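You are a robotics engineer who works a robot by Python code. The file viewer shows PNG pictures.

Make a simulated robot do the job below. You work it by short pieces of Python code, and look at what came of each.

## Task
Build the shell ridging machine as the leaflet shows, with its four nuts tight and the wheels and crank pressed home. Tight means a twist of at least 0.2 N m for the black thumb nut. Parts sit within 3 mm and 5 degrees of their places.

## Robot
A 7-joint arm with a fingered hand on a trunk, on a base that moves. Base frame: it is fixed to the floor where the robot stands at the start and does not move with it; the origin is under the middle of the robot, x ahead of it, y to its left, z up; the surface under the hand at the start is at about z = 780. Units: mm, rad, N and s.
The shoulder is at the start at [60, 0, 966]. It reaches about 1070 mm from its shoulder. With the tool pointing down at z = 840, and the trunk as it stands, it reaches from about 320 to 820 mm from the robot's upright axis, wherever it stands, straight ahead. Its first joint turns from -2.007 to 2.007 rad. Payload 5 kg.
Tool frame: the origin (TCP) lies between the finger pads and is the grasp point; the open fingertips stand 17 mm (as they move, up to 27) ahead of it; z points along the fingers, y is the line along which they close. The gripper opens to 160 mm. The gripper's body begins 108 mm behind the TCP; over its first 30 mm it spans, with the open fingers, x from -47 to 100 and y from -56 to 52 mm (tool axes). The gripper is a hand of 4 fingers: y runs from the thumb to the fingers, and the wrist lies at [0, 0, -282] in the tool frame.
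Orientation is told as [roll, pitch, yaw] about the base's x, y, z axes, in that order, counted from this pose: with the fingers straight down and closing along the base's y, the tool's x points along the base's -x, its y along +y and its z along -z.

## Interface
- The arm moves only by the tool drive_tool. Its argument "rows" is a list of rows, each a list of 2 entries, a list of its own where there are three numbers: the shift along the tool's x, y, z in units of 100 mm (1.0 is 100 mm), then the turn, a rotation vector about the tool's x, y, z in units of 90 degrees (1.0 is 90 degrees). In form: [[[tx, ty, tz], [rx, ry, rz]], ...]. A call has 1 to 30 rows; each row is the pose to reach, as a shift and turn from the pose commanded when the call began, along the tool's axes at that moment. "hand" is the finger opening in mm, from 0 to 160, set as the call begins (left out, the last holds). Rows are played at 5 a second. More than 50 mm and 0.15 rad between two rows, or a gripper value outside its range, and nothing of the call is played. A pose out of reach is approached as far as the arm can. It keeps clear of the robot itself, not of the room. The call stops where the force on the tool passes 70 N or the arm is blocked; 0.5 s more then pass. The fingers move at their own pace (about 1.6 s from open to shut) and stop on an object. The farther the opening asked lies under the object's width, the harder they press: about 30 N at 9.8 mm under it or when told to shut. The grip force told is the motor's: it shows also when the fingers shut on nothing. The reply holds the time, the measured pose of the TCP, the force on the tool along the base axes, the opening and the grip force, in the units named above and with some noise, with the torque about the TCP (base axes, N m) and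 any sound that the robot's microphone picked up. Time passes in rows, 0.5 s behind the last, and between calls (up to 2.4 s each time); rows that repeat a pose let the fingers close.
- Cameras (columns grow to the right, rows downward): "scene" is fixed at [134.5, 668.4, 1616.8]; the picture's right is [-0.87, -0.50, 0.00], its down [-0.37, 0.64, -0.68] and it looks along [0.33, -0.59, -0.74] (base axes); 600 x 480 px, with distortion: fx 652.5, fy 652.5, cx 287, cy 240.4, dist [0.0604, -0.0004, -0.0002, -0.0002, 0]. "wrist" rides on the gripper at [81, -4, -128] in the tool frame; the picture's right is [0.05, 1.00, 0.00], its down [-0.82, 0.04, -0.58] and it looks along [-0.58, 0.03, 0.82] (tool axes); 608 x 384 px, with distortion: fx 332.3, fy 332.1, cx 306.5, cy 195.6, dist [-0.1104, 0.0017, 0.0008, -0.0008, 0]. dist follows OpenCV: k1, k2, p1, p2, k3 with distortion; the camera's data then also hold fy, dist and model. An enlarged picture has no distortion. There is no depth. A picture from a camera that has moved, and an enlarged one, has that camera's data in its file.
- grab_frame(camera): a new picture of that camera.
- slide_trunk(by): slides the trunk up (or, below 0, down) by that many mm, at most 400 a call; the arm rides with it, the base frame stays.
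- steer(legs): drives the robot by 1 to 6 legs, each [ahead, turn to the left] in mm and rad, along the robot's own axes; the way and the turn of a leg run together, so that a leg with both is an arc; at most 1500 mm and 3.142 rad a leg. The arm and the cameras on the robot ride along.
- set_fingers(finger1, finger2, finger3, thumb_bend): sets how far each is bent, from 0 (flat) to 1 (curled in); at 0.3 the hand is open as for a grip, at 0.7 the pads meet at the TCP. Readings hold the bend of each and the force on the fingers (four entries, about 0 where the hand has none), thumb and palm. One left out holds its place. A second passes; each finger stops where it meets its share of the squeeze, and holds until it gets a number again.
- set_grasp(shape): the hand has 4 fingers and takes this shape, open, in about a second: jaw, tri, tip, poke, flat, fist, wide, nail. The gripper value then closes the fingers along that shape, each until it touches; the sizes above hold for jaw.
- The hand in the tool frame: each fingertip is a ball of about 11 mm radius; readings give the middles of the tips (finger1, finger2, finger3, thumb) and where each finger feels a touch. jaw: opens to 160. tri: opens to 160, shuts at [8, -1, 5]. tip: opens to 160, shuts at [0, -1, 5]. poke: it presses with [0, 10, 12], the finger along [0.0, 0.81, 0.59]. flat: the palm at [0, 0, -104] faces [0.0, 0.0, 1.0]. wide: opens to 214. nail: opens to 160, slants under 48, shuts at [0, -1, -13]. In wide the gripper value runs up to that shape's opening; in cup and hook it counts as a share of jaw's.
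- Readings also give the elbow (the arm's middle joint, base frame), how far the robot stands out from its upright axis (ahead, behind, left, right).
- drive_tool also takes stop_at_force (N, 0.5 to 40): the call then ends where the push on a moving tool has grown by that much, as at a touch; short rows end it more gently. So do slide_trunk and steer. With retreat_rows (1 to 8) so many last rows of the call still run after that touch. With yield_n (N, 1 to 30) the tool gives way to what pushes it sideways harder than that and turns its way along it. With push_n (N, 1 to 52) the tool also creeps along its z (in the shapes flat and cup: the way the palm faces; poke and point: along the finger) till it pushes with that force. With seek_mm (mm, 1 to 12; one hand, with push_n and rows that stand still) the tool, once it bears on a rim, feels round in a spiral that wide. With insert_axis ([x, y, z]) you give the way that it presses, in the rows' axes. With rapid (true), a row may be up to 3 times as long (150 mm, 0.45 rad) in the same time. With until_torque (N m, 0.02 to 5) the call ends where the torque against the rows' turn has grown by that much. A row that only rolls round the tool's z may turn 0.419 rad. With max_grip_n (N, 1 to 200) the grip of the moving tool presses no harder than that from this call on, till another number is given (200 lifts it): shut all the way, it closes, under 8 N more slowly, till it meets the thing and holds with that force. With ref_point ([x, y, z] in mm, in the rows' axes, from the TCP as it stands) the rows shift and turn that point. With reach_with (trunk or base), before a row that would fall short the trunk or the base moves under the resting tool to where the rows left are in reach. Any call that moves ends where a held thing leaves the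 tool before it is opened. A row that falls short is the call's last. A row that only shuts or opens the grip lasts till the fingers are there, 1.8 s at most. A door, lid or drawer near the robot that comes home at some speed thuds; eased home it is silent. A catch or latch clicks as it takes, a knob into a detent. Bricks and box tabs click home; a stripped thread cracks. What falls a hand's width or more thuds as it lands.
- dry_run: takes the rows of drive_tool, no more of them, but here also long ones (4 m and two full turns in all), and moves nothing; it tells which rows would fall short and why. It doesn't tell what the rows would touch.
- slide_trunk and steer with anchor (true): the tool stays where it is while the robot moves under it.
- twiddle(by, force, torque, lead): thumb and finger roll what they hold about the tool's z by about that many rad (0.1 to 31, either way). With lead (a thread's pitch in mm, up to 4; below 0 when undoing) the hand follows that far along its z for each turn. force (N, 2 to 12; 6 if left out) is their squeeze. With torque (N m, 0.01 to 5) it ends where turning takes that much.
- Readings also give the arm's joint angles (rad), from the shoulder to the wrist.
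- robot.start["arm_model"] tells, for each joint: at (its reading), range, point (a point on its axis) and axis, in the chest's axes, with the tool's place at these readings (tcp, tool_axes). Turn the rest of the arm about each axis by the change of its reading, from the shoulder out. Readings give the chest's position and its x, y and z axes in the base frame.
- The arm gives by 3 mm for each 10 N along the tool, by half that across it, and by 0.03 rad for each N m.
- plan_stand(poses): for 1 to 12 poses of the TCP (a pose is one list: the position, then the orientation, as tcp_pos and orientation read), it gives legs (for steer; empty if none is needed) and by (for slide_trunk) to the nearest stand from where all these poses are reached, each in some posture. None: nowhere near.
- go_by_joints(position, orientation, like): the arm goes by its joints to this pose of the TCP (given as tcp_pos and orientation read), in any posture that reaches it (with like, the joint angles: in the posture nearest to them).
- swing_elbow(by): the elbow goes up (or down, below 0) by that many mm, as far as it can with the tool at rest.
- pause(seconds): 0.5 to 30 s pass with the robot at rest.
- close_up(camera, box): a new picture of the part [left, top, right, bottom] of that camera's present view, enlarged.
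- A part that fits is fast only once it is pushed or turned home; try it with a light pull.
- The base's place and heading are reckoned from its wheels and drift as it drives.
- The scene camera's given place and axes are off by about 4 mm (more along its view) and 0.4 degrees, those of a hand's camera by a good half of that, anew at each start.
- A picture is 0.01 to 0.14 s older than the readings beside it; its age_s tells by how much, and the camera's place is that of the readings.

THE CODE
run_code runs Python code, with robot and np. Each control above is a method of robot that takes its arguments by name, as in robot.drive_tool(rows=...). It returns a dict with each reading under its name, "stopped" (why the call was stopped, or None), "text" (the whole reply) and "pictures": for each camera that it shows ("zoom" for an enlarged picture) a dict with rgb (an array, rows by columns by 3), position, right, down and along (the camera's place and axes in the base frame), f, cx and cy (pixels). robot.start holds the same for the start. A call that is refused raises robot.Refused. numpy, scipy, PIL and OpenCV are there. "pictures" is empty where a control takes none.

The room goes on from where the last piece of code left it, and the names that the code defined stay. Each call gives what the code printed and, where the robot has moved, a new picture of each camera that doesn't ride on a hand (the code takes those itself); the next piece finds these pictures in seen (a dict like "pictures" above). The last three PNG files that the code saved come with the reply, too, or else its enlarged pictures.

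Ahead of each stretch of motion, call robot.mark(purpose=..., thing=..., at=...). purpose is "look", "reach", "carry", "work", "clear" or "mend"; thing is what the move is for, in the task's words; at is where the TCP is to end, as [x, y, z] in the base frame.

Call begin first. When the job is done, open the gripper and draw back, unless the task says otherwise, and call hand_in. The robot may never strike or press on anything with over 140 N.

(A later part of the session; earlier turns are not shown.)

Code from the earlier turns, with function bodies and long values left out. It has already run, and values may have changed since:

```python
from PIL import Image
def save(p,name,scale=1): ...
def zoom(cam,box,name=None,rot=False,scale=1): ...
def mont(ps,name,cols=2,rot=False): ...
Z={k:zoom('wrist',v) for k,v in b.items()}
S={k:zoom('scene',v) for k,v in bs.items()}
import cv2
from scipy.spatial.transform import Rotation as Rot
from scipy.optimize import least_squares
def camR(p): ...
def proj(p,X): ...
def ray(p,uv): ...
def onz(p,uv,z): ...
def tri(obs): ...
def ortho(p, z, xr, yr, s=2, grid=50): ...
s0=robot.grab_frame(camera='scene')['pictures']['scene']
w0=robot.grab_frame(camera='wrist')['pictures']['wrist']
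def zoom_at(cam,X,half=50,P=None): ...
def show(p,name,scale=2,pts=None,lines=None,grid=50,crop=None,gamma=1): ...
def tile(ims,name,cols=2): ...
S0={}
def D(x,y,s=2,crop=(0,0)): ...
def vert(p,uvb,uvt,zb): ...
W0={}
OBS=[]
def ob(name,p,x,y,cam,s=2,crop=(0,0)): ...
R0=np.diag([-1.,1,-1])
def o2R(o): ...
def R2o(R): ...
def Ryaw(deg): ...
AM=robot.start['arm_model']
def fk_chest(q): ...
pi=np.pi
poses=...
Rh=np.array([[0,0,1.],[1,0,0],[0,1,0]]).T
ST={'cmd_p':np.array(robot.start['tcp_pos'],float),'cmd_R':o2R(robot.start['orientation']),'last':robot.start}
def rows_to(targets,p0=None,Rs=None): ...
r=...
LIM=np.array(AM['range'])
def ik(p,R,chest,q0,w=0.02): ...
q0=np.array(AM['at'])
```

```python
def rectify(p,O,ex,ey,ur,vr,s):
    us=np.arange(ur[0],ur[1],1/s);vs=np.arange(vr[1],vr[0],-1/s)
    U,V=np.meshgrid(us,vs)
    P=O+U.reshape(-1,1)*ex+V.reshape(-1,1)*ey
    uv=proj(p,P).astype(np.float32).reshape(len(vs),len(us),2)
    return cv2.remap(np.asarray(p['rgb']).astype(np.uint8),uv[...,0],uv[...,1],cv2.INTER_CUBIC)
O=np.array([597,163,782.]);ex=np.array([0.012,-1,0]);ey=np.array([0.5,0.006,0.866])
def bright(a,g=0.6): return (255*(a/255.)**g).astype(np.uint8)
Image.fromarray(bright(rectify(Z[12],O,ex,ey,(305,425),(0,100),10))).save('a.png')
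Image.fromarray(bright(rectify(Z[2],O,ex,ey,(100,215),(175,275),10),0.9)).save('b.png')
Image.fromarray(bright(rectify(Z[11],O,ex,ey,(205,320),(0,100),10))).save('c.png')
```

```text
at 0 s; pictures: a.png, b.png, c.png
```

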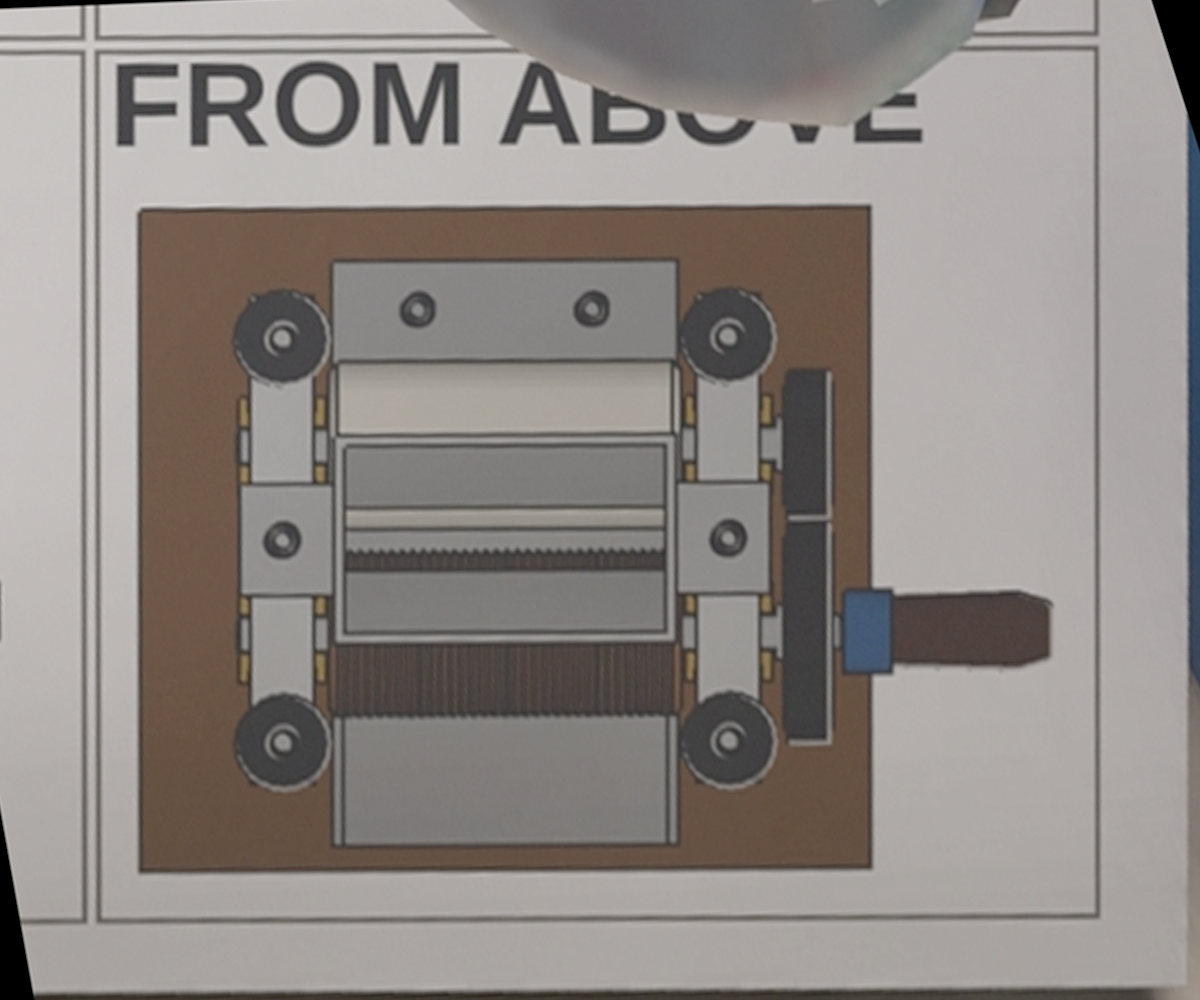

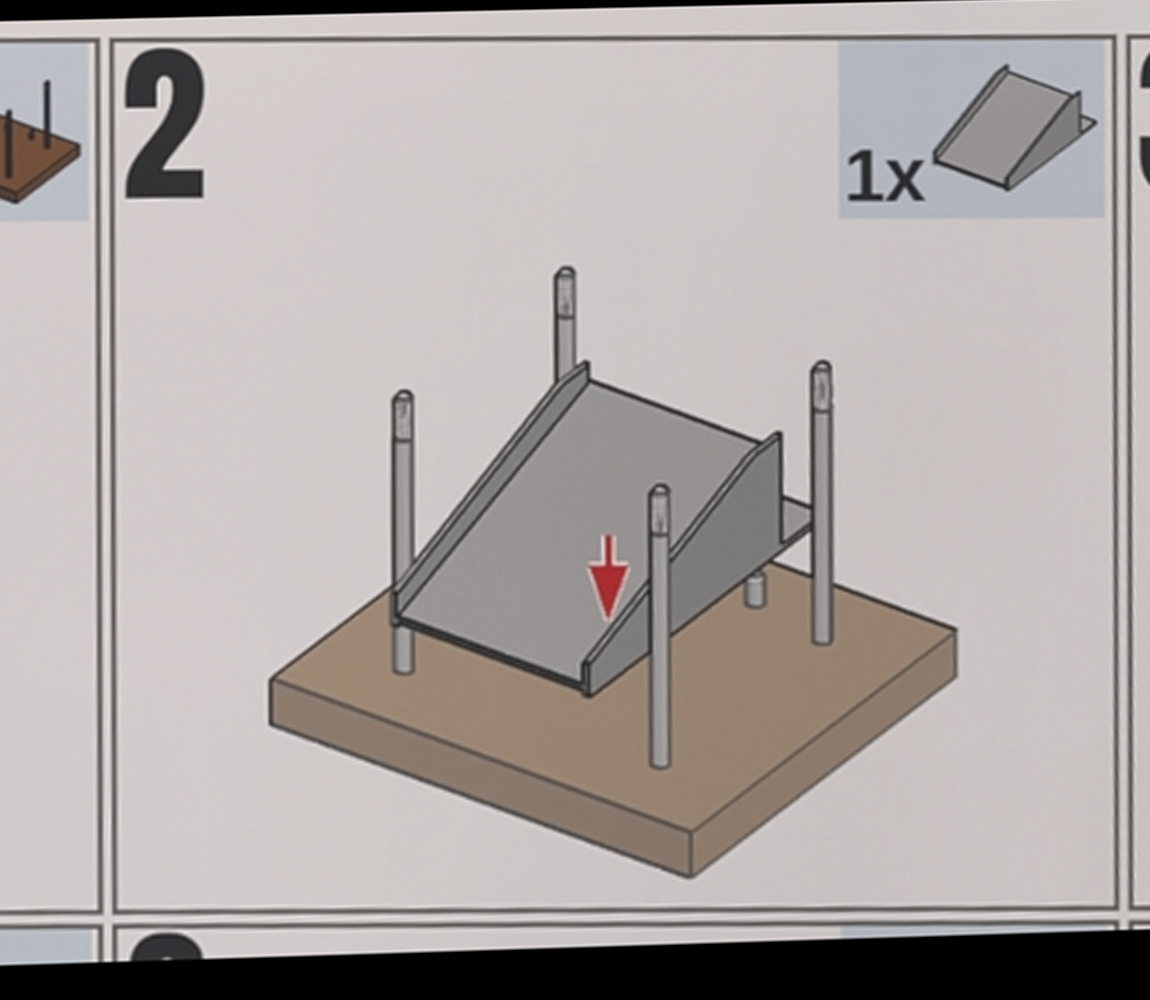

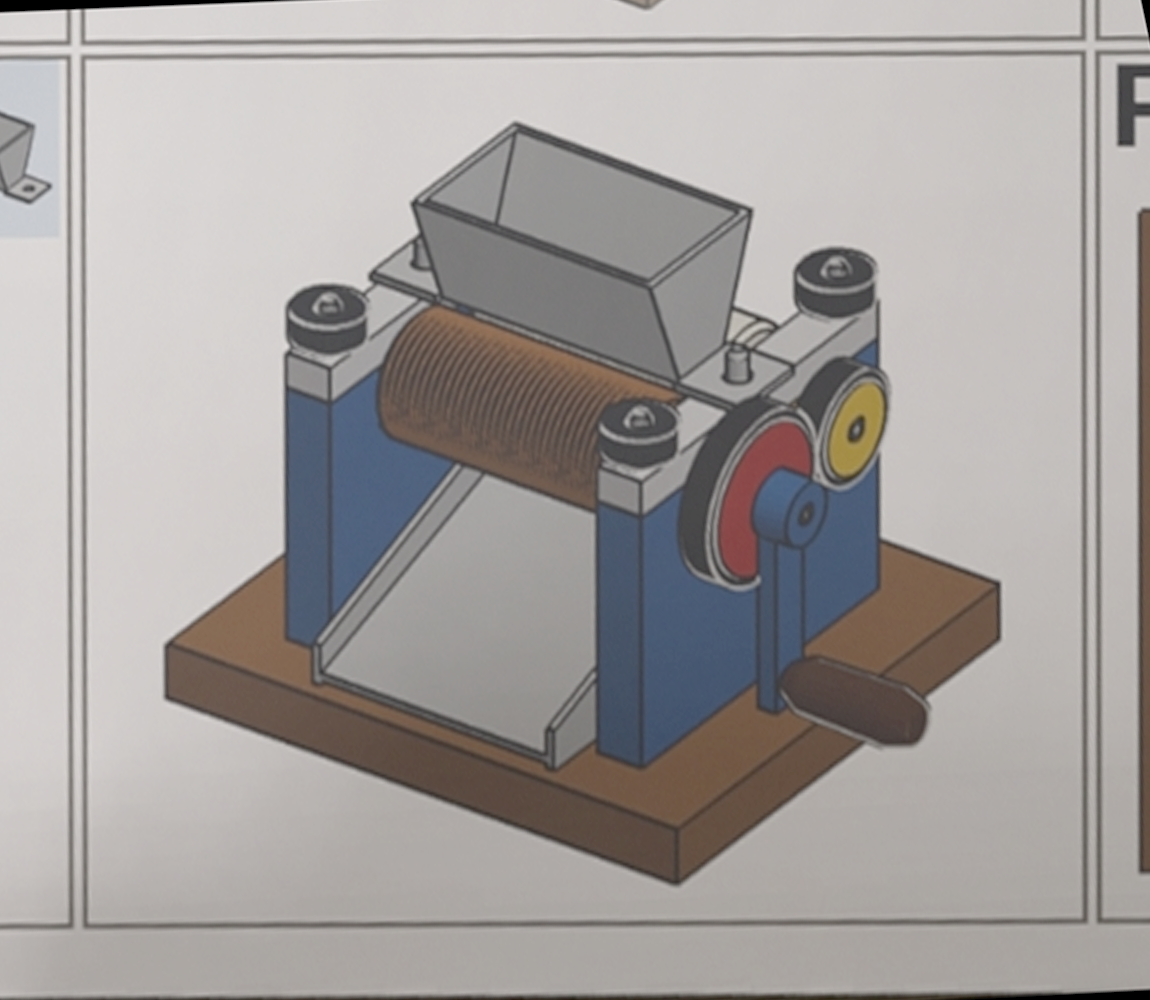

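```python
from scipy.spatial.transform import Slerp
LOG=[]
def brief(r):
    s=f"t={r['time_s']} p={r['tcp_pos']} o={np.round(np.degrees(r['orientation']),2)} F={r['force']} T={r['ft_torque']} w={r['gripper_width']} gf={r['gripper_force']} ff={r['finger forces']} q={r['joint angles']}"
    if r.get('stopped'): s+='\n  STOPPED: '+str(r['stopped'])
    known=('time_s','tcp_pos','orientation','force:','ft_torque','gripper_width','gripper_force','shape','bend','finger forces','fingertips','joint angles','elbow','trunk travel','robot x','stands out','chest')
    ex=[l for l in r['text'].split('\n') if l.strip() and not l.startswith(known)]
    if ex: s+='\n  '+' | '.join(ex)
    print(s)
def upd(r,quiet=False):
    ST['last']=r; LOG.append({k:v for k,v in r.items() if k!='pictures'})
    if not quiet: brief(r)
    return r
def meas():
    r=ST['last']; return np.array(r['tcp_pos'],float),o2R(r['orientation'])
def path(p0,R0_,wps,step=42,astep=0.135,ease=True,blend=25):
    P=[np.asarray(p0,float)]+[np.asarray(w[0],float) for w in wps]; Rs=[R0_]+[w[1] for w in wps]
    cost=[0]
    for i in range(len(wps)):
        a=np.linalg.norm(Rot.from_matrix(Rs[i].T@Rs[i+1]).as_rotvec())
        st=wps[i][2] if len(wps[i])>2 else step
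        cost.append(cost[-1]+max(np.linalg.norm(P[i+1]-P[i])/st,a/astep,1e-3))
    cost=np.array(cost);T=cost[-1];sl=Slerp(cost,Rot.from_matrix(np.array(Rs)));P=np.array(P)
    if ease and T>2.5:
        n=int(np.ceil(T+1.0)); w=np.ones(n); w[0]=w[-1]=0.5
    else:
        n=max(1,int(np.ceil(T))); w=np.ones(n)
    s=np.cumsum(w)/w.sum()*T; s[-1]=T
    return [(np.array([np.interp(x,cost,P[:,k]) for k in range(3)]),sl(min(x,T)).as_matrix()) for x in s]
def go(wps,hand=None,step=42,astep=0.135,ease=True,hold=0,frm='meas',dry=False,quiet=False,**kw):
    """wps: (position, R[, step]) in the base frame. frm='meas': the measured pose is to reach them; 'cmd': the commanded one."""
    pm,Rm=meas()
    if frm=='cmd': pm,Rm=ST['cmd_p'],ST['cmd_R']
    T=path(pm,Rm,wps,step,astep,ease); T+= [T[-1]]*hold
    Rc=ST['cmd_R']; pc=ST['cmd_p']; dR=Rm.T@Rc
    C=[(pc+(p-pm),R@dR) for p,R in T]
    if dry:
        k=max(1,int(np.ceil(len(C)/30))); CC=C[::-1][::k][::-1]
        r=robot.dry_run(rows=rows_to(CC)); print(len(C),'rows;',r['text']); return r
    r=None
    while C:
        part,C=C[:30],C[30:]
        a=dict(kw)
        if hand is not None: a['hand']=float(hand)
        r=robot.drive_tool(rows=rows_to(part),**a); upd(r,quiet and not r['stopped'])
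        p1,R1=meas()
        if r['stopped'] or 'push_n' in kw or 'yield_n' in kw:
            ST['cmd_p'],ST['cmd_R']=p1,R1
            if r['stopped']: break
        else:
            ST['cmd_p'],ST['cmd_R']=part[-1]
            if np.linalg.norm(Rot.from_matrix(R1.T@ST['cmd_R']).as_rotvec())>0.03: ST['cmd_R']=R1
            if np.linalg.norm(p1-ST['cmd_p'])>8: ST['cmd_p']=p1
    return r
def still(n=1,hand=None,**kw):
    a=dict(kw)
    if hand is not None: a['hand']=float(hand)
    return upd(robot.drive_tool(rows=[[[0,0,0],[0,0,0]]]*n,**a))
def W(): return robot.grab_frame(camera='wrist')['pictures']['wrist']
def Sc(): return robot.grab_frame(camera='scene')['pictures']['scene']
robot.mark(purpose='reach',thing='chute',at=[283,-215,815])
go([([430,-80,1050],Ryaw(-40))],hand=135)
print(ST['cmd_p'],ST['last']['fingertips'])
w1=W(); show(w1,'a.png',grid=0)
```

```text
t=2.5 p=[427.3, -78.8, 1051.6] o=[ -0.11   0.   -39.99] F=[-0.1, 1.2, -0.3] T=[0.02, -0.01, -0.01] w=134.5 gf=0.1 ff=[0.0, 0.1, 0.0, 0.0, 0.0, 0.0] q=[0.201, -0.154, -0.003, 1.881, -0.518, 1.695, -1.592]
  joints allow a turn about the tool's z of: [4.712, -1.396]
[ 430.  -80. 1050.] [[29.8, 77.7, 5.5], [-0.2, 78.3, 5.9], [-30.1, 78.4, 5.9], [0.2, -79.6, 4.0]]
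at 3 s; pictures: scene, a.png
```

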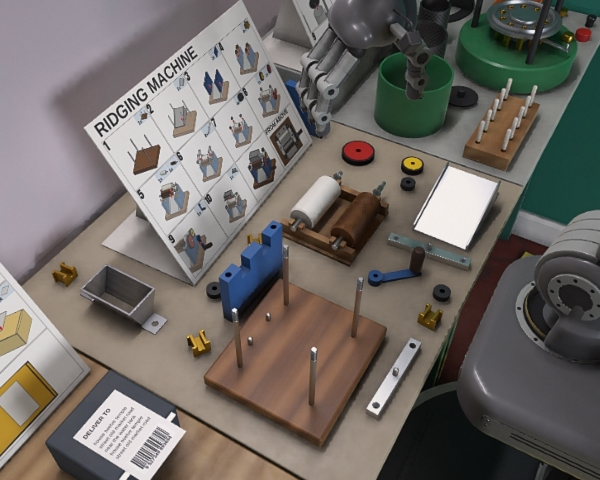

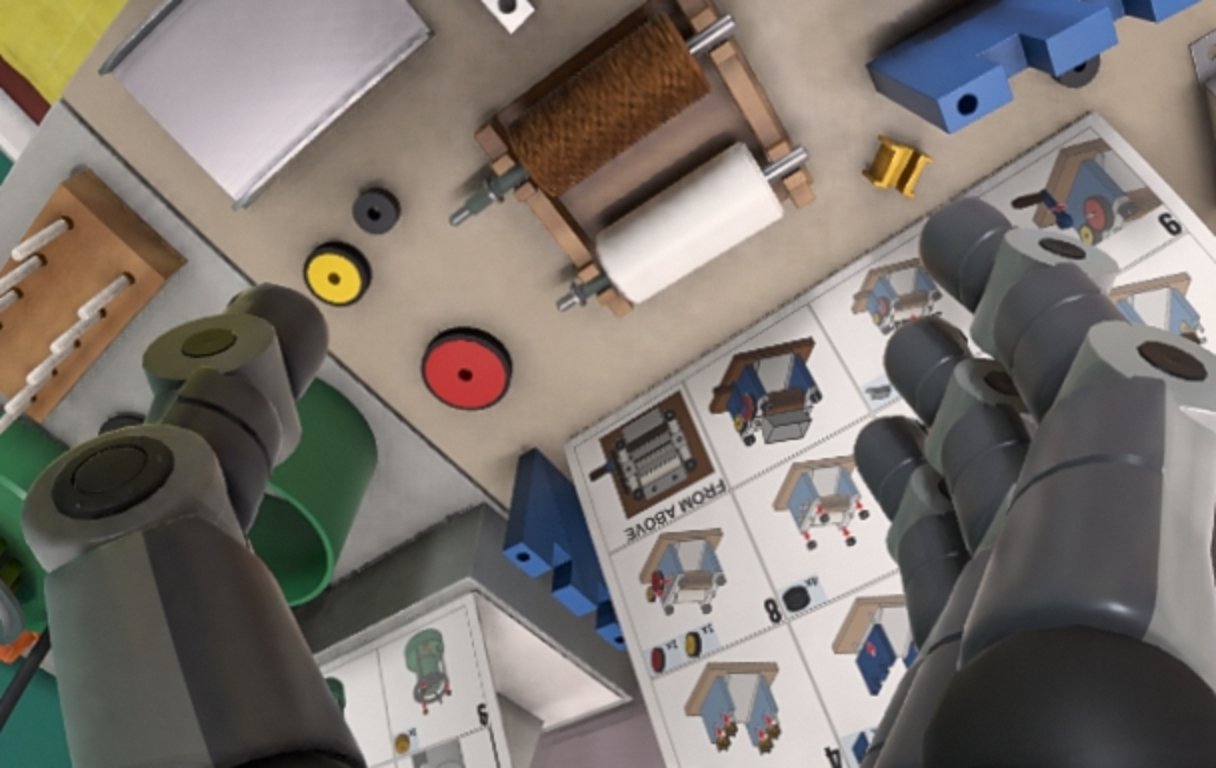

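```python
W1={}
W1['p48']=zoom('wrist',[280,245,440,384]); 
S0['p4']=zoom('scene',[205,0,290,80]); S0['p8']=zoom('scene',[230,55,310,125]); S0['hand1']=zoom('scene',[285,0,465,144])
tile([Image.fromarray(rectify(S0['p4'],O,ex,ey,(305,425),(175,285),6)),Image.fromarray(rectify(S0['p8'],O,ex,ey,(305,425),(85,195),6)),
 Image.fromarray(rectify(W1['p48'],O,ex,ey,(305,425),(175,285),6)),Image.fromarray(rectify(W1['p48'],O,ex,ey,(305,425),(85,195),6))],'a.png')
show(S0['hand1'],'b.png')
W1['f2']=zoom('wrist',[220,210,400,340]); show(W1['f2'],'c.png',gamma=0.7)
```

```text
at 3 s; pictures: a.png, b.png, c.png
```

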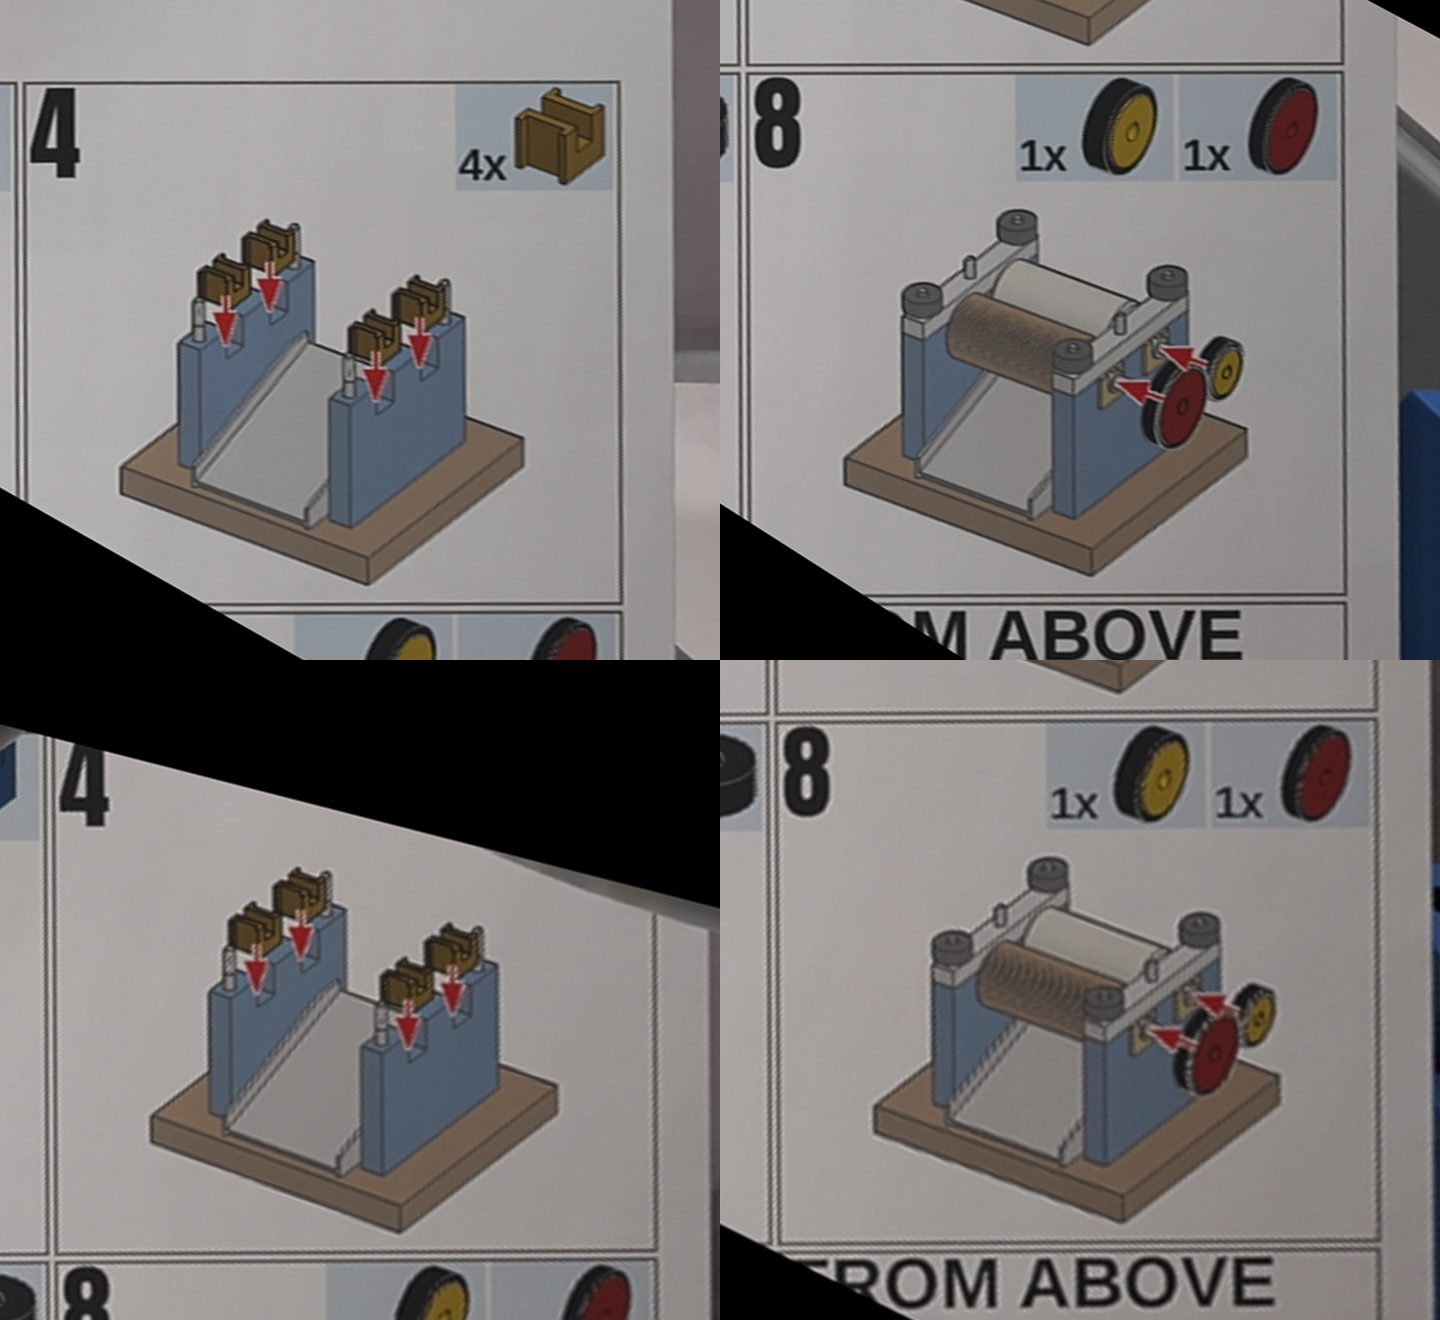

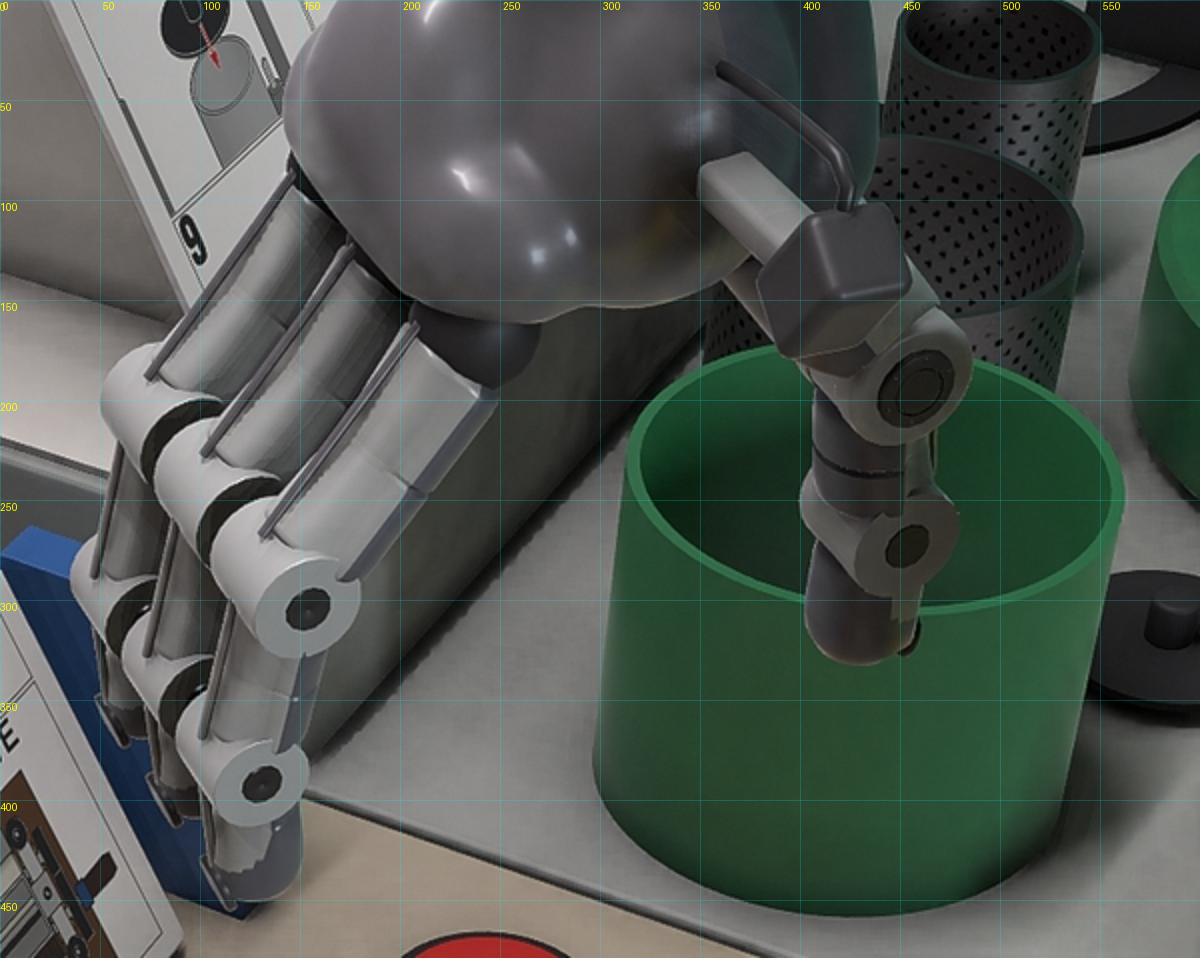

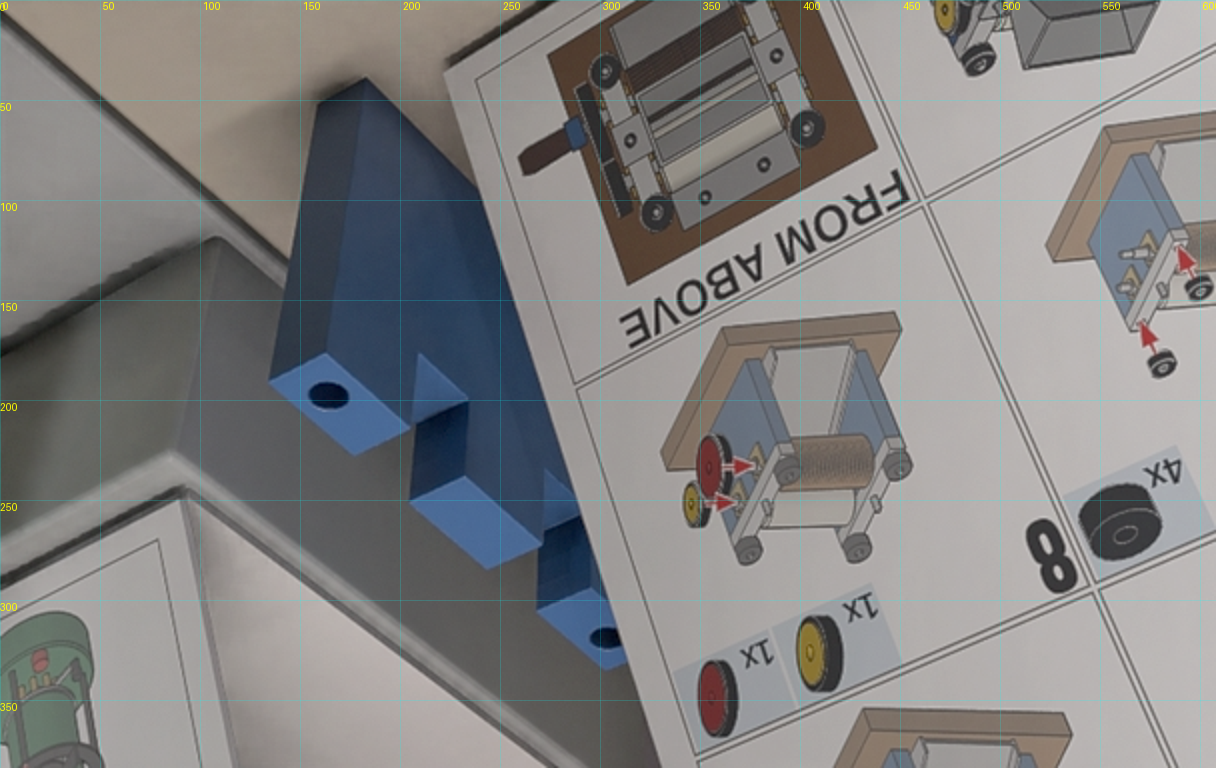

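```python
W1['wh']=zoom('wrist',[135,80,345,212]); W1['chute']=zoom('wrist',[40,0,280,152]); W1['f1']=zoom('wrist',[340,0,600,164])
show(W1['wh'],'a.png');show(W1['chute'],'b.png');show(W1['f1'],'c.png')
```

```text
at 3 s; pictures: a.png, b.png, c.png
```

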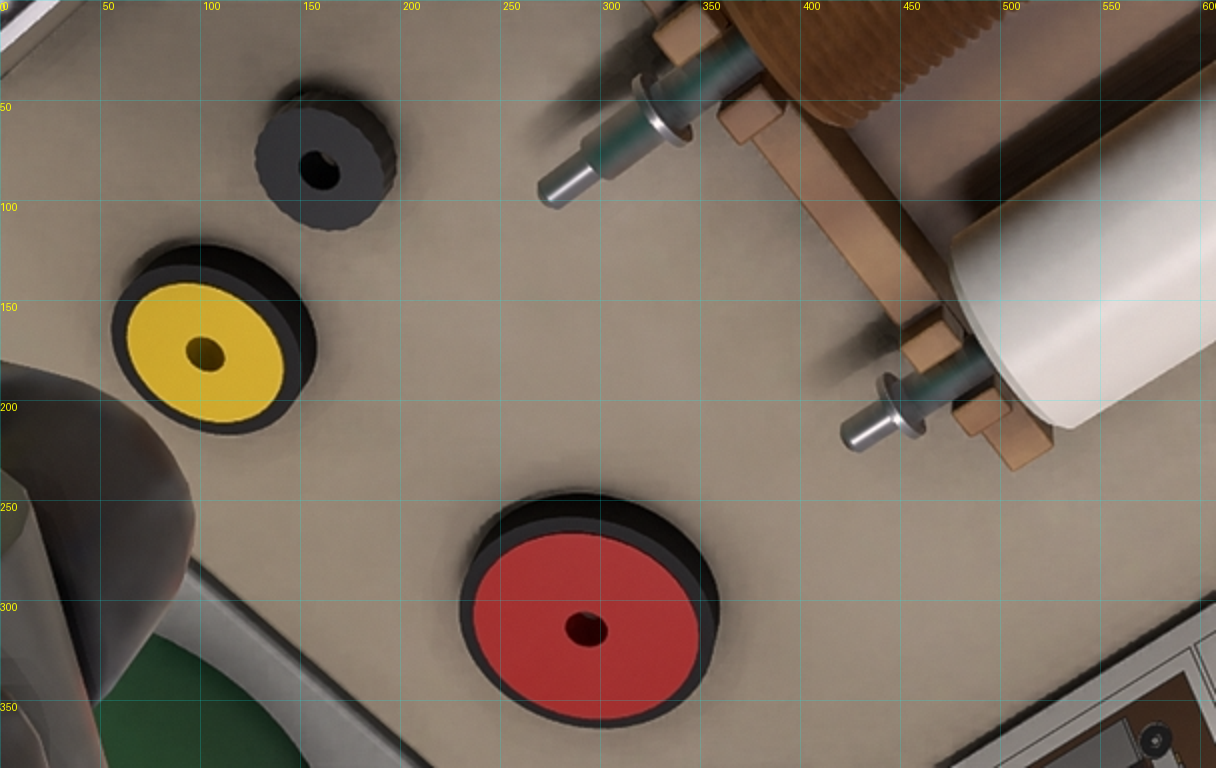

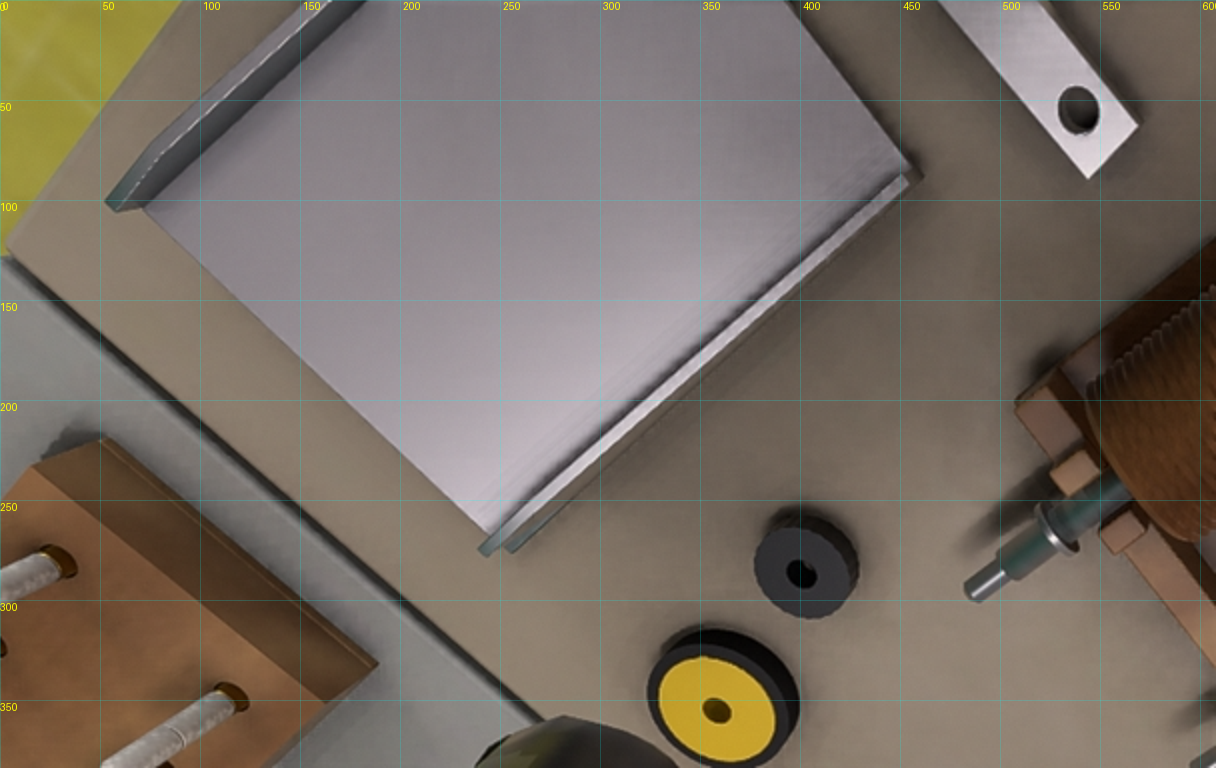

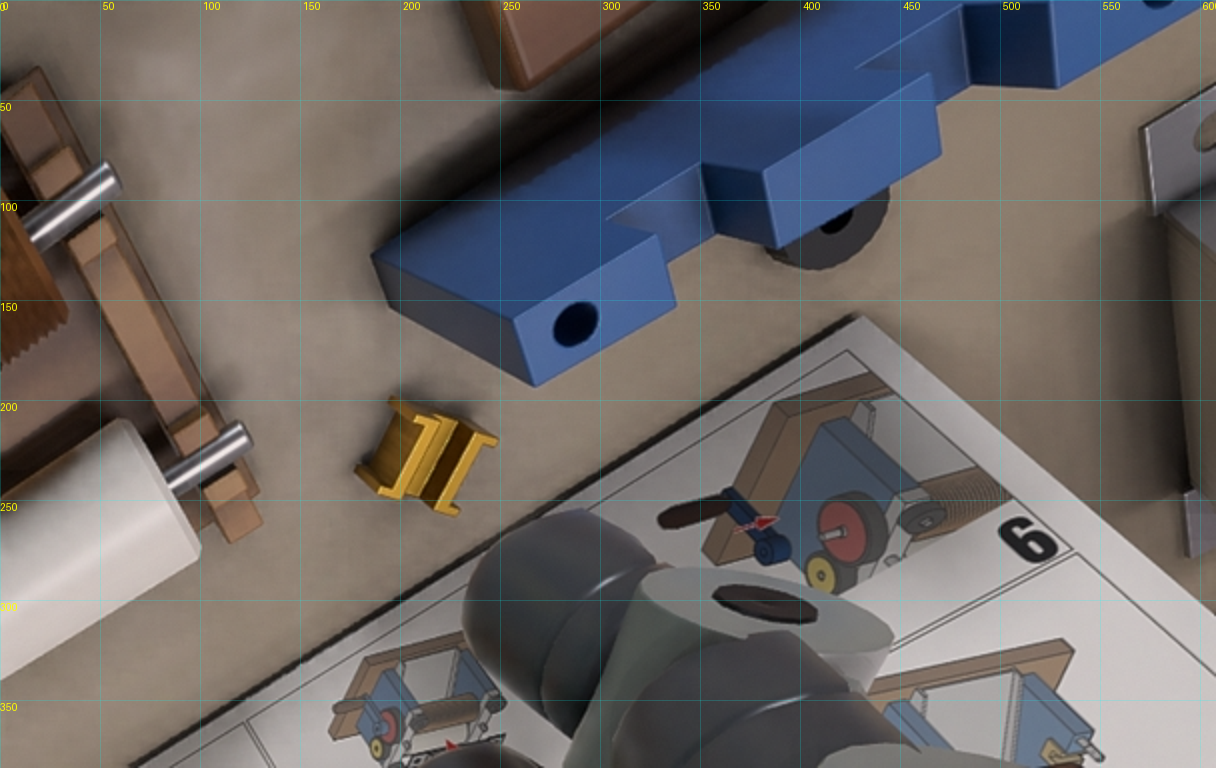

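```python
print(ST['last']['text'])
def obs(p,cam,d,s=2,crop=(0,0)):
    for n,(x,y) in d.items(): ob(n,p,x,y,cam,s,crop)
obs(W1['f2'],'wrist',{'f2_h':(328,395),'f2_c1':(326,353),'f2_c2':(269,382),'f2_s1':(410,427),'f2_s2':(355,455),'f2_s3':(464,476),'f2_s4':(410,502),'f2_b1':(366,77),'f2_b2':(468,399),'f2_b3':(419,353),'f2_h2':(607,637),'f2_s5':(542,544),'f2_s6':(488,569),'L_BR':(444,74),'L_g1':(475,79)})
obs(W0['f2'],'wrist',{'L_BR':(679,176),'L_g1':(703,197),'f2_s6':(397,603)})
obs(S0['f2'],'scene',{'L_BR':(692,912),'L_g1':(651,905),'f2_s6':(415,174)})
obs(W1['wh'],'wrist',{'nutB':(320,170),'yel':(205,354),'red':(586,629)})
obs(W0['roll'],'wrist',{'red':(216,107)})
obs(S['wheels'],'scene',{'red':(154.5,637.5-479),'yel':(451.5,708.5-479),'nutB':(426.5,810-479)},s=1)
obs(W1['chute'],'wrist',{'ch_rR':(104,201),'ch_rL':(486,557),'ch_fL':(909,184),'ch_fLb':(924,174),'bar2_h1':(1079,110),'bar2_c1':(1138,125),'bar2_c2':(1088,179),'ch_tabL':(511,554)})
obs(S0['chute'],'scene',{'ch_rR':(1007,229),'ch_rL':(479,40),'ch_fL':(142,658),'ch_fLb':(129,720)})
obs(S0['roll'],'scene',{'bar2_h1':(1117,697),'bar2_c1':(1042,708),'bar2_c2':(1074,648)})
obs(W1['f1'],'wrist',{'f1_hR':(576,325),'f1_c3':(535,386),'f1_c4':(512,318),'f1_s7':(677,305),'f1_s8':(657,233),'f1_s6':(765,170),'f1_s5':(777,248),'f1_s4':(931,72),'f1_s3':(942,153),'f1_b2':(606,219),'f1_b1':(853,69),'f1_s1':(1057,88),'f1_bot':(371,256),'L_g2':(847,350),'L_BL':(862,316)})
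obs(W0['f1'],'wrist',{'f1_bot':(103,102),'L_g2':(454,619),'L_BL':(486,600),'hop_h1':(818,649),'hop_c1':(773,599),'hop_c2':(892,607)})
obs(S0['l2'],'scene',{'L_g2':(624,793),'L_BL':(612,860)})
obs(S['hop'],'scene',{'hop_h1':(1092-600,351.5),'hop_c1':(1145-600,335),'hop_c2':(1091-600,397)},s=1)
CAL={'scene':np.zeros(6),'wrist':np.zeros(6)}
def fix(p,cam,c=None):
    c=CAL[cam] if c is None else c
    R=camR(p); q=dict(p); Rn=Rot.from_rotvec(c[3:]).as_matrix()@R
    q['position']=np.array(p['position'])+R.T@c[:3]; q['right'],q['down'],q['along']=Rn; return q
def vkey(p): return tuple(np.round(p['position'],1))
SAMEZ=[['f1_hL','f1_hR','f1_c1','f1_c2','f1_c3','f1_c4']+['f1_s%d'%i for i in range(1,9)]+['f2_h','f2_c1','f2_c2']+['f2_s%d'%i for i in range(1,7)],['f1_bot','f2_b1','ch_fLb'],['f1_b1','f1_b2','f2_b2','f2_b3'],['nutA','nutB'],['ch_rR','ch_rL'],['L_g1','L_g2'],['red','yel']]
PTS={};VIEW={}
def BA(verbose=True,sv=(0.3,0.0008)):
    names=sorted({o[0] for o in OBS if sum(1 for x in OBS if x[0]==o[0])>=2}); O_=[o for o in OBS if o[0] in names]
    views=sorted({vkey(o[2]) for o in O_ if o[1]=='wrist'})
    X0=np.array([tri([(fix(o[2],o[1]),o[3]) for o in O_ if o[0]==n])[0] for n in names])
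    Rc=np.array([camR(o[2]) for o in O_]);Pc=np.array([o[2]['position'] for o in O_])
    dl=np.array([camR(o[2])@ray(o[2],o[3]) for o in O_]); ni=np.array([names.index(o[0]) for o in O_])
    isw=np.array([o[1]=='wrist' for o in O_]); vi=np.array([views.index(vkey(o[2])) if o[1]=='wrist' else 0 for o in O_])
    sig=np.array([0.7/o[2]['f'] for o in O_]); nv=len(views)
    def f(x,full=False):
        cs,cw=x[:6],x[6:12];V=x[12:12+6*nv].reshape(-1,6);X=x[12+6*nv:].reshape(-1,3)
        c=np.where(isw[:,None],cw+V[vi],cs)
        l=np.einsum('nij,nj->ni',Rc,X[ni]-Pc)-c[:,:3]; l=Rot.from_rotvec(c[:,3:]).apply(l)
        d=np.linalg.norm(l,axis=1); e=(l/d[:,None]-dl)
        if full: return np.linalg.norm(e,axis=1)*d
        res=[(e/sig[:,None]).ravel(),cs[:3]/[4,4,6],cs[3:]/0.007,cw[:3]/2.5,cw[3:]/0.004,(V[:,:3]/sv[0]).ravel(),(V[:,3:]/sv[1]).ravel()]
        for g in SAMEZ:
            z=np.array([X[names.index(n),2] for n in g if n in names])
            if len(z)>1: res.append((z-z.mean())/0.3)
        for fn in EXTRA: res.append(np.atleast_1d(fn(lambda n:X[names.index(n)])))
        return np.concatenate(res)
    s=least_squares(f,np.r_[CAL['scene'],CAL['wrist'],np.zeros(6*nv),X0.ravel()],loss='soft_l1',f_scale=2,x_scale='jac')
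    x=s.x;CAL['scene']=x[:6];CAL['wrist']=x[6:12]
    for i,v in enumerate(views): VIEW[v]=x[12+6*i:18+6*i]
    X=x[12+6*nv:].reshape(-1,3)
    for n,p in zip(names,X): PTS[n]=p
    e=f(x,True); sd=np.sqrt(np.diag(np.linalg.inv(s.jac.T@s.jac)))
    print('scene',x[:3],np.degrees(x[3:6]),'sd',sd[:3],'\nwrist',x[6:9],np.degrees(x[9:12]),'sd',sd[6:9],np.degrees(sd[9:12]),'\nrms',np.sqrt((e**2).mean()))
    for v in views: print(v,VIEW[v][:3],np.degrees(VIEW[v][3:]))
    print('bad',[(O_[i][0],O_[i][1],round(e[i],2)) for i in np.argsort(-e)[:6]])
    if verbose:
        for n in names: print(n,PTS[n],end='; ')
EXTRA=[]
BA()
```

```text
time_s: 2.5
tcp_pos: [427.3, -78.8, 1051.6]
orientation: [-0.002, 0.0, -0.698]
force: [-0.1, 1.2, -0.3]
ft_torque: [0.02, -0.01, -0.01]
gripper_width: 134.5
gripper_force: 0.1
shape: jaw
bend: [0.36, 0.36, 0.36, 0.37]
finger forces: [0.0, 0.1, 0.0, 0.0, 0.0, 0.0]
fingertips: [[29.8, 77.7, 5.5], [-0.2, 78.3, 5.9], [-30.1, 78.4, 5.9], [0.2, -79.6, 4.0]]
joint angles: [0.201, -0.154, -0.003, 1.881, -0.518, 1.695, -1.592]
elbow: [38.4, 6.6, 1353.0]
joints allow a turn about the tool's z of: [4.712, -1.396]
trunk travel left (down, up): [-575.0, 415.0]
robot x, y, heading: [0.3, -0.6, -0.003]
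stands out: [522.0, 302.0, 345.0, 345.0]
chest position: [0.1, -2.2, 967.1]
chest axes: [[1.0, -0.0001, -0.0012], [0.0001, 1.0, 0.0017], [0.0012, -0.0017, 1.0]]
scene [1.17 1.6  4.88] [-0.29 -0.06 -0.08] sd [2.29 2.12 5.33] 
wrist [-1.36  2.13  0.17] [-0.31 -0.04 -0.04] sd [1.18 1.72 2.07] [0.1  0.12 0.15] 
rms 0.1909864330107531
(np.float64(363.5), np.float64(-28.8), np.float64(1179.8)) [-0.04 -0.05  0.03] [-0.04 -0.01  0.  ]
(np.float64(463.9), np.float64(12.2), np.float64(1215.9)) [ 0.02  0.07 -0.02] [ 0.03  0.01 -0.01]
bad [('f1_bot', 'wrist', np.float64(0.84)), ('f1_b1', 'wrist', np.float64(0.69)), ('f1_b1', 'wrist', np.float64(0.62)), ('f1_bot', 'wrist', np.float64(0.4)), ('L_BR', 'wrist', np.float64(0.39)), ('f1_s6', 'wrist', np.float64(0.32))]
L_BL [596.3  160.07 783.6 ]; L_BR [ 602.64 -261.31  783.59]; L_g1 [ 605.71 -252.44  789.93]; L_g2 [599.51 150.95 789.98]; bar2_c1 [360.54 -80.61 793.37]; bar2_c2 [361.67 -98.16 792.89]; bar2_h1 [349.52 -89.92 793.53]; ch_fL [ 335.87 -133.75  795.  ]; ch_fLb [ 335.73 -133.2   779.75]; ch_rL [ 332.01 -270.78  835.95]; ch_rR [ 232.98 -268.11  835.94]; f1_b1 [499.4  136.87 854.64]; f1_b2 [495.66  82.54 854.45]; f1_bot [493.05  50.79 779.7 ]; f1_c1 [520.42 188.77 878.64]; f1_c2 [502.98 189.81 878.49]; f1_c3 [510.78  49.24 878.53]; f1_c4 [493.33  50.46 878.4 ]; f1_hL [510.94 177.63 878.68]; f1_hR [503.04  61.62 878.67]; f1_s1 [518.23 156.81 878.58]; f1_s2 [500.85 158.14 878.64]; f1_s3 [516.71 135.24 878.62]; f1_s4 [499.54 136.34 878.6 ]; f1_s5 [514.5  102.69 878.56]; f1_s6 [497.21 104.04 878.8 ]; f1_s7 [513.03  81.08 878.7 ]; f1_s8 [495.65  82.18 878.56]; f2_b1 [ 593.41 -281.4   779.58]; f2_b2 [ 647.2  -284.19  854.53]; f2_b3 [ 626.16 -282.95  854.53]; f2_c1 [ 593.72 -281.72  878.71]; f2_c2 [ 593.22 -299.08  878.69]; f2_h [ 605.31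 -291.11  878.62]; f2_s1 [ 625.74 -282.95  878.57]; f2_s2 [ 625.26 -300.41  878.64]; f2_s3 [ 647.36 -283.77  878.58]; f2_s4 [ 646.67 -300.94  878.66]; f2_s6 [ 679.28 -302.34  878.64]; hop_c1 [593.71 235.23 780.27]; hop_c2 [594.06 266.46 780.5 ]; hop_h1 [605.53 250.84 781.04]; nutA [558.43 155.51 793.78]; nutB [ 386.17 -231.63  793.94]; red [ 506.21 -269.86  793.29]; w_end [504.23  -4.73 812.88]; yel [ 399.14 -286.06  793.29];
at 3 s; pictures: none, as the robot has not moved
```

```python
F=lambda p:fix(p,'scene')
def FW(p): return fix(p,'wrist',CAL['wrist']+VIEW.get(vkey(p),0))
for zp in (798,800,802):
    pp={}
    for k,b_,t_ in [('A',(542,792),(473,121)),('B',(497,765),(527,112)),('C',(524,789),(607,106)),('D',(553,826),(548,134))]:
        pp[k]=vert(F(S0[k]),D(*b_),D(*t_),zp)
    print(zp,{k:v[1] for k,v in pp.items()},np.linalg.norm(pp['A'][0]-pp['B'][0]),np.linalg.norm(pp['C'][0]-pp['D'][0]),np.linalg.norm(pp['A'][0]-pp['D'][0]))
for k,t_ in [('A',(473,121)),('B',(527,112)),('C',(607,106)),('D',(548,134))]: ob('post'+k,S0[k],*t_,'scene')
ob('pin1',S0['A'],658,458,'scene');ob('pin2',S0['A'],876,168,'scene')
c=F(S0['chute']); print(onz(c,D(683,873),795),onz(c,D(667,934),779.7),onz(c,D(992,350),782.7),onz(FW(W1['chute']),D(511,554),782.7))
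cr=(PTS['ch_rL']+PTS['ch_rR'])/2; cf=(PTS['ch_fL']+onz(c,D(683,873),795))/2
u=(cr-cf)[:2];print(np.linalg.norm(u));u/=np.linalg.norm(u); yawc=np.degrees(np.arctan2(u[1],u[0])); g=cf[:2]+u*88.8; print(cf,cr,yawc,g)
go([([g[0],g[1]+5,915],Ryaw(yawc))],hand=122,dry=True)
go([([g[0],g[1]+5,915],Ryaw(yawc))],hand=122)
print(ST['last']['fingertips'])
w2=W(); show(w2,'a.png',grid=0)
```

```text
798 {'A': array([443.9 , 259.25, 932.22]), 'B': array([326.72, 261.38, 932.57]), 'C': array([324.76, 131.49, 932.  ]), 'D': array([441.85, 129.61, 931.95])} 117.45856578730887 117.3775039495077 129.65790717792066
800 {'A': array([443.14, 260.25, 933.89]), 'B': array([326.25, 262.37, 934.24]), 'C': array([324.3 , 132.81, 933.67]), 'D': array([441.09, 130.93, 933.62])} 117.17001359152023 117.08915089263346 129.33938571831678
802 {'A': array([442.38, 261.25, 935.56]), 'B': array([325.78, 263.36, 935.91]), 'C': array([323.83, 134.12, 935.34]), 'D': array([440.34, 132.25, 935.29])} 116.88146139573146 116.80079783575937 129.02086425871283
[ 236.91 -131.56  795.  ] [ 236.54 -131.57  779.7 ] [ 232.05 -298.15  782.7 ] [ 330.81 -301.25  782.7 ]
136.84280256344886
[ 286.39 -132.65  795.  ] [ 282.5  -269.44  835.95] -91.63092748238371 [ 283.86 -221.42]
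8 rows; every row is in reach
fingertips at the last pose, as now bent (base frame): [[363.0, -189.0, 908.0], [362.0, -219.0, 908.0], [362.0, -249.0, 908.0], [204.0, -215.0, 910.0]]
t=4.6 p=[282.0, -217.6, 912.7] o=[  0.     0.11 -91.9 ] F=[0.4, -0.4, -0.3] T=[-0.03, -0.03, -0.01] w=122.1 gf=0.0 ff=[0.1, 0.0, 0.0, 0.0, 0.0, 0.0] q=[0.494, -0.25, -0.243, 2.32, -0.415, 1.251, -1.011]
  joints allow a turn about the tool's z of: [4.189, -1.047]
[[29.2, 71.2, 6.4], [0.4, 71.0, 7.1], [-30.3, 71.3, 6.4], [0.2, -73.7, 4.1]]
at 5 s; pictures: scene, a.png
```

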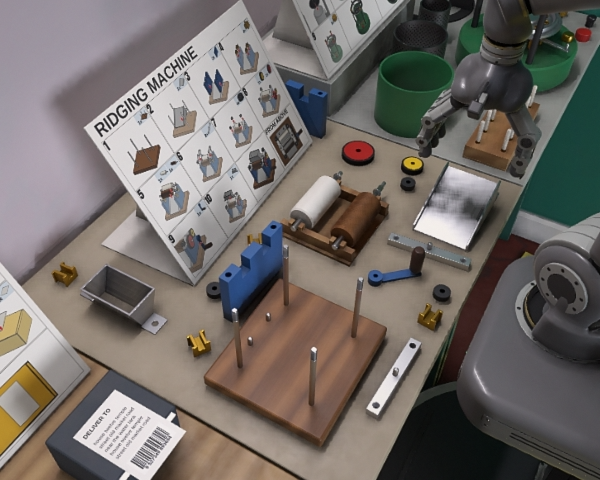

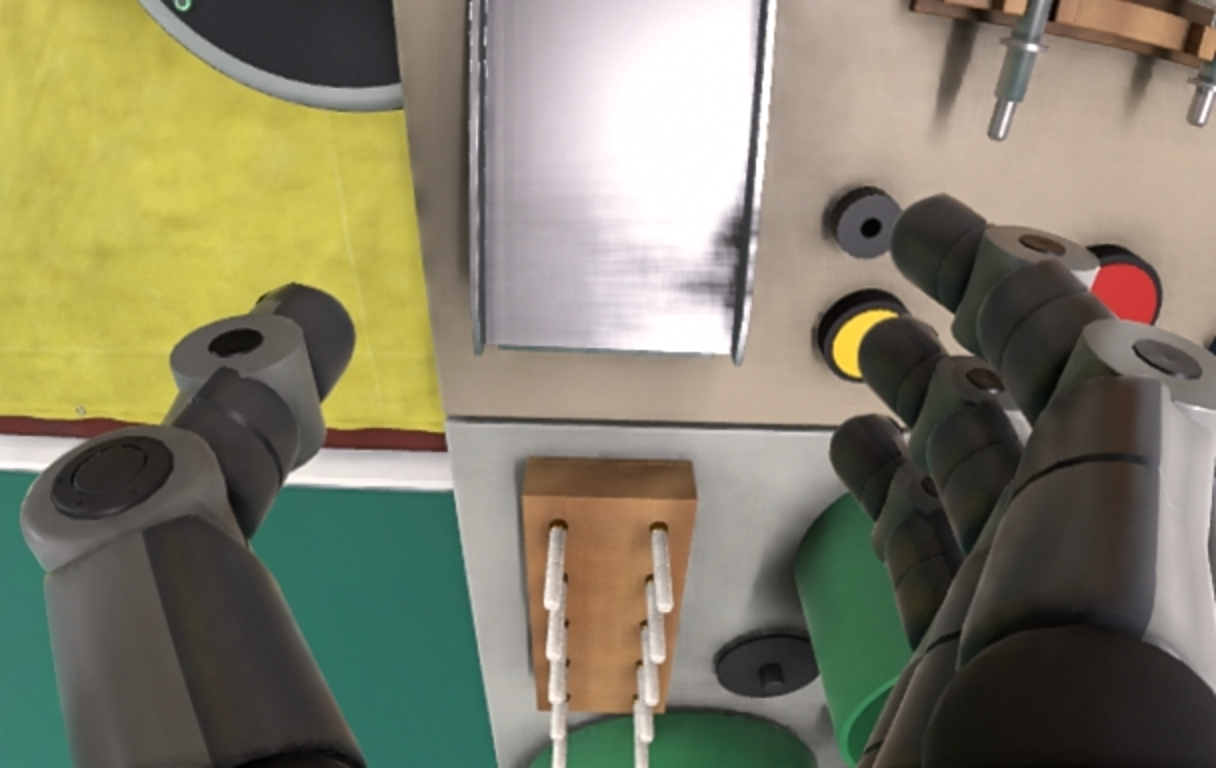

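```python
for i in range(3):
    r=robot.grab_frame(camera='wrist');p=r['pictures']['wrist'];print(r['text'],r['taken'],p['position'],np.array(p['along'])*100,np.array(p['right'])*100)
print(w2['position'])
pm,Rm=meas(); print(Rm.T@(w2['position']-pm), camR(w2)@Rm*100)
r=ST['last']; t,R,_,_=fk_chest(r['joint angles']); print(np.array(r['chest axes']).T@t+r['chest position'])
W2={}
W2['ch']=zoom('wrist',[220,80,480,244]); W2['r']=zoom('wrist',[440,0,608,106])
show(W2['ch'],'a.png');show(W2['r'],'b.png')
```

```text
taken  [ 280.5 -136.  1042.1] [  0.95 -57.57 -81.77] [99.98  1.8  -0.11]
taken  [ 280.5 -136.  1042.1] [  0.95 -57.57 -81.77] [99.98  1.8  -0.11]
taken  [ 280.5 -136.  1042.1] [  0.95 -57.57 -81.77] [99.98  1.8  -0.11]
[ 280.5 -136.  1042.1]
[  81.76   -4.21 -129.24] [[  5.12  99.87   0.12]
 [-81.54   4.25 -57.74]
 [-57.67   2.86  81.65]]
[ 280.29 -216.83  912.1 ]
at 5 s; pictures: a.png, b.png
```

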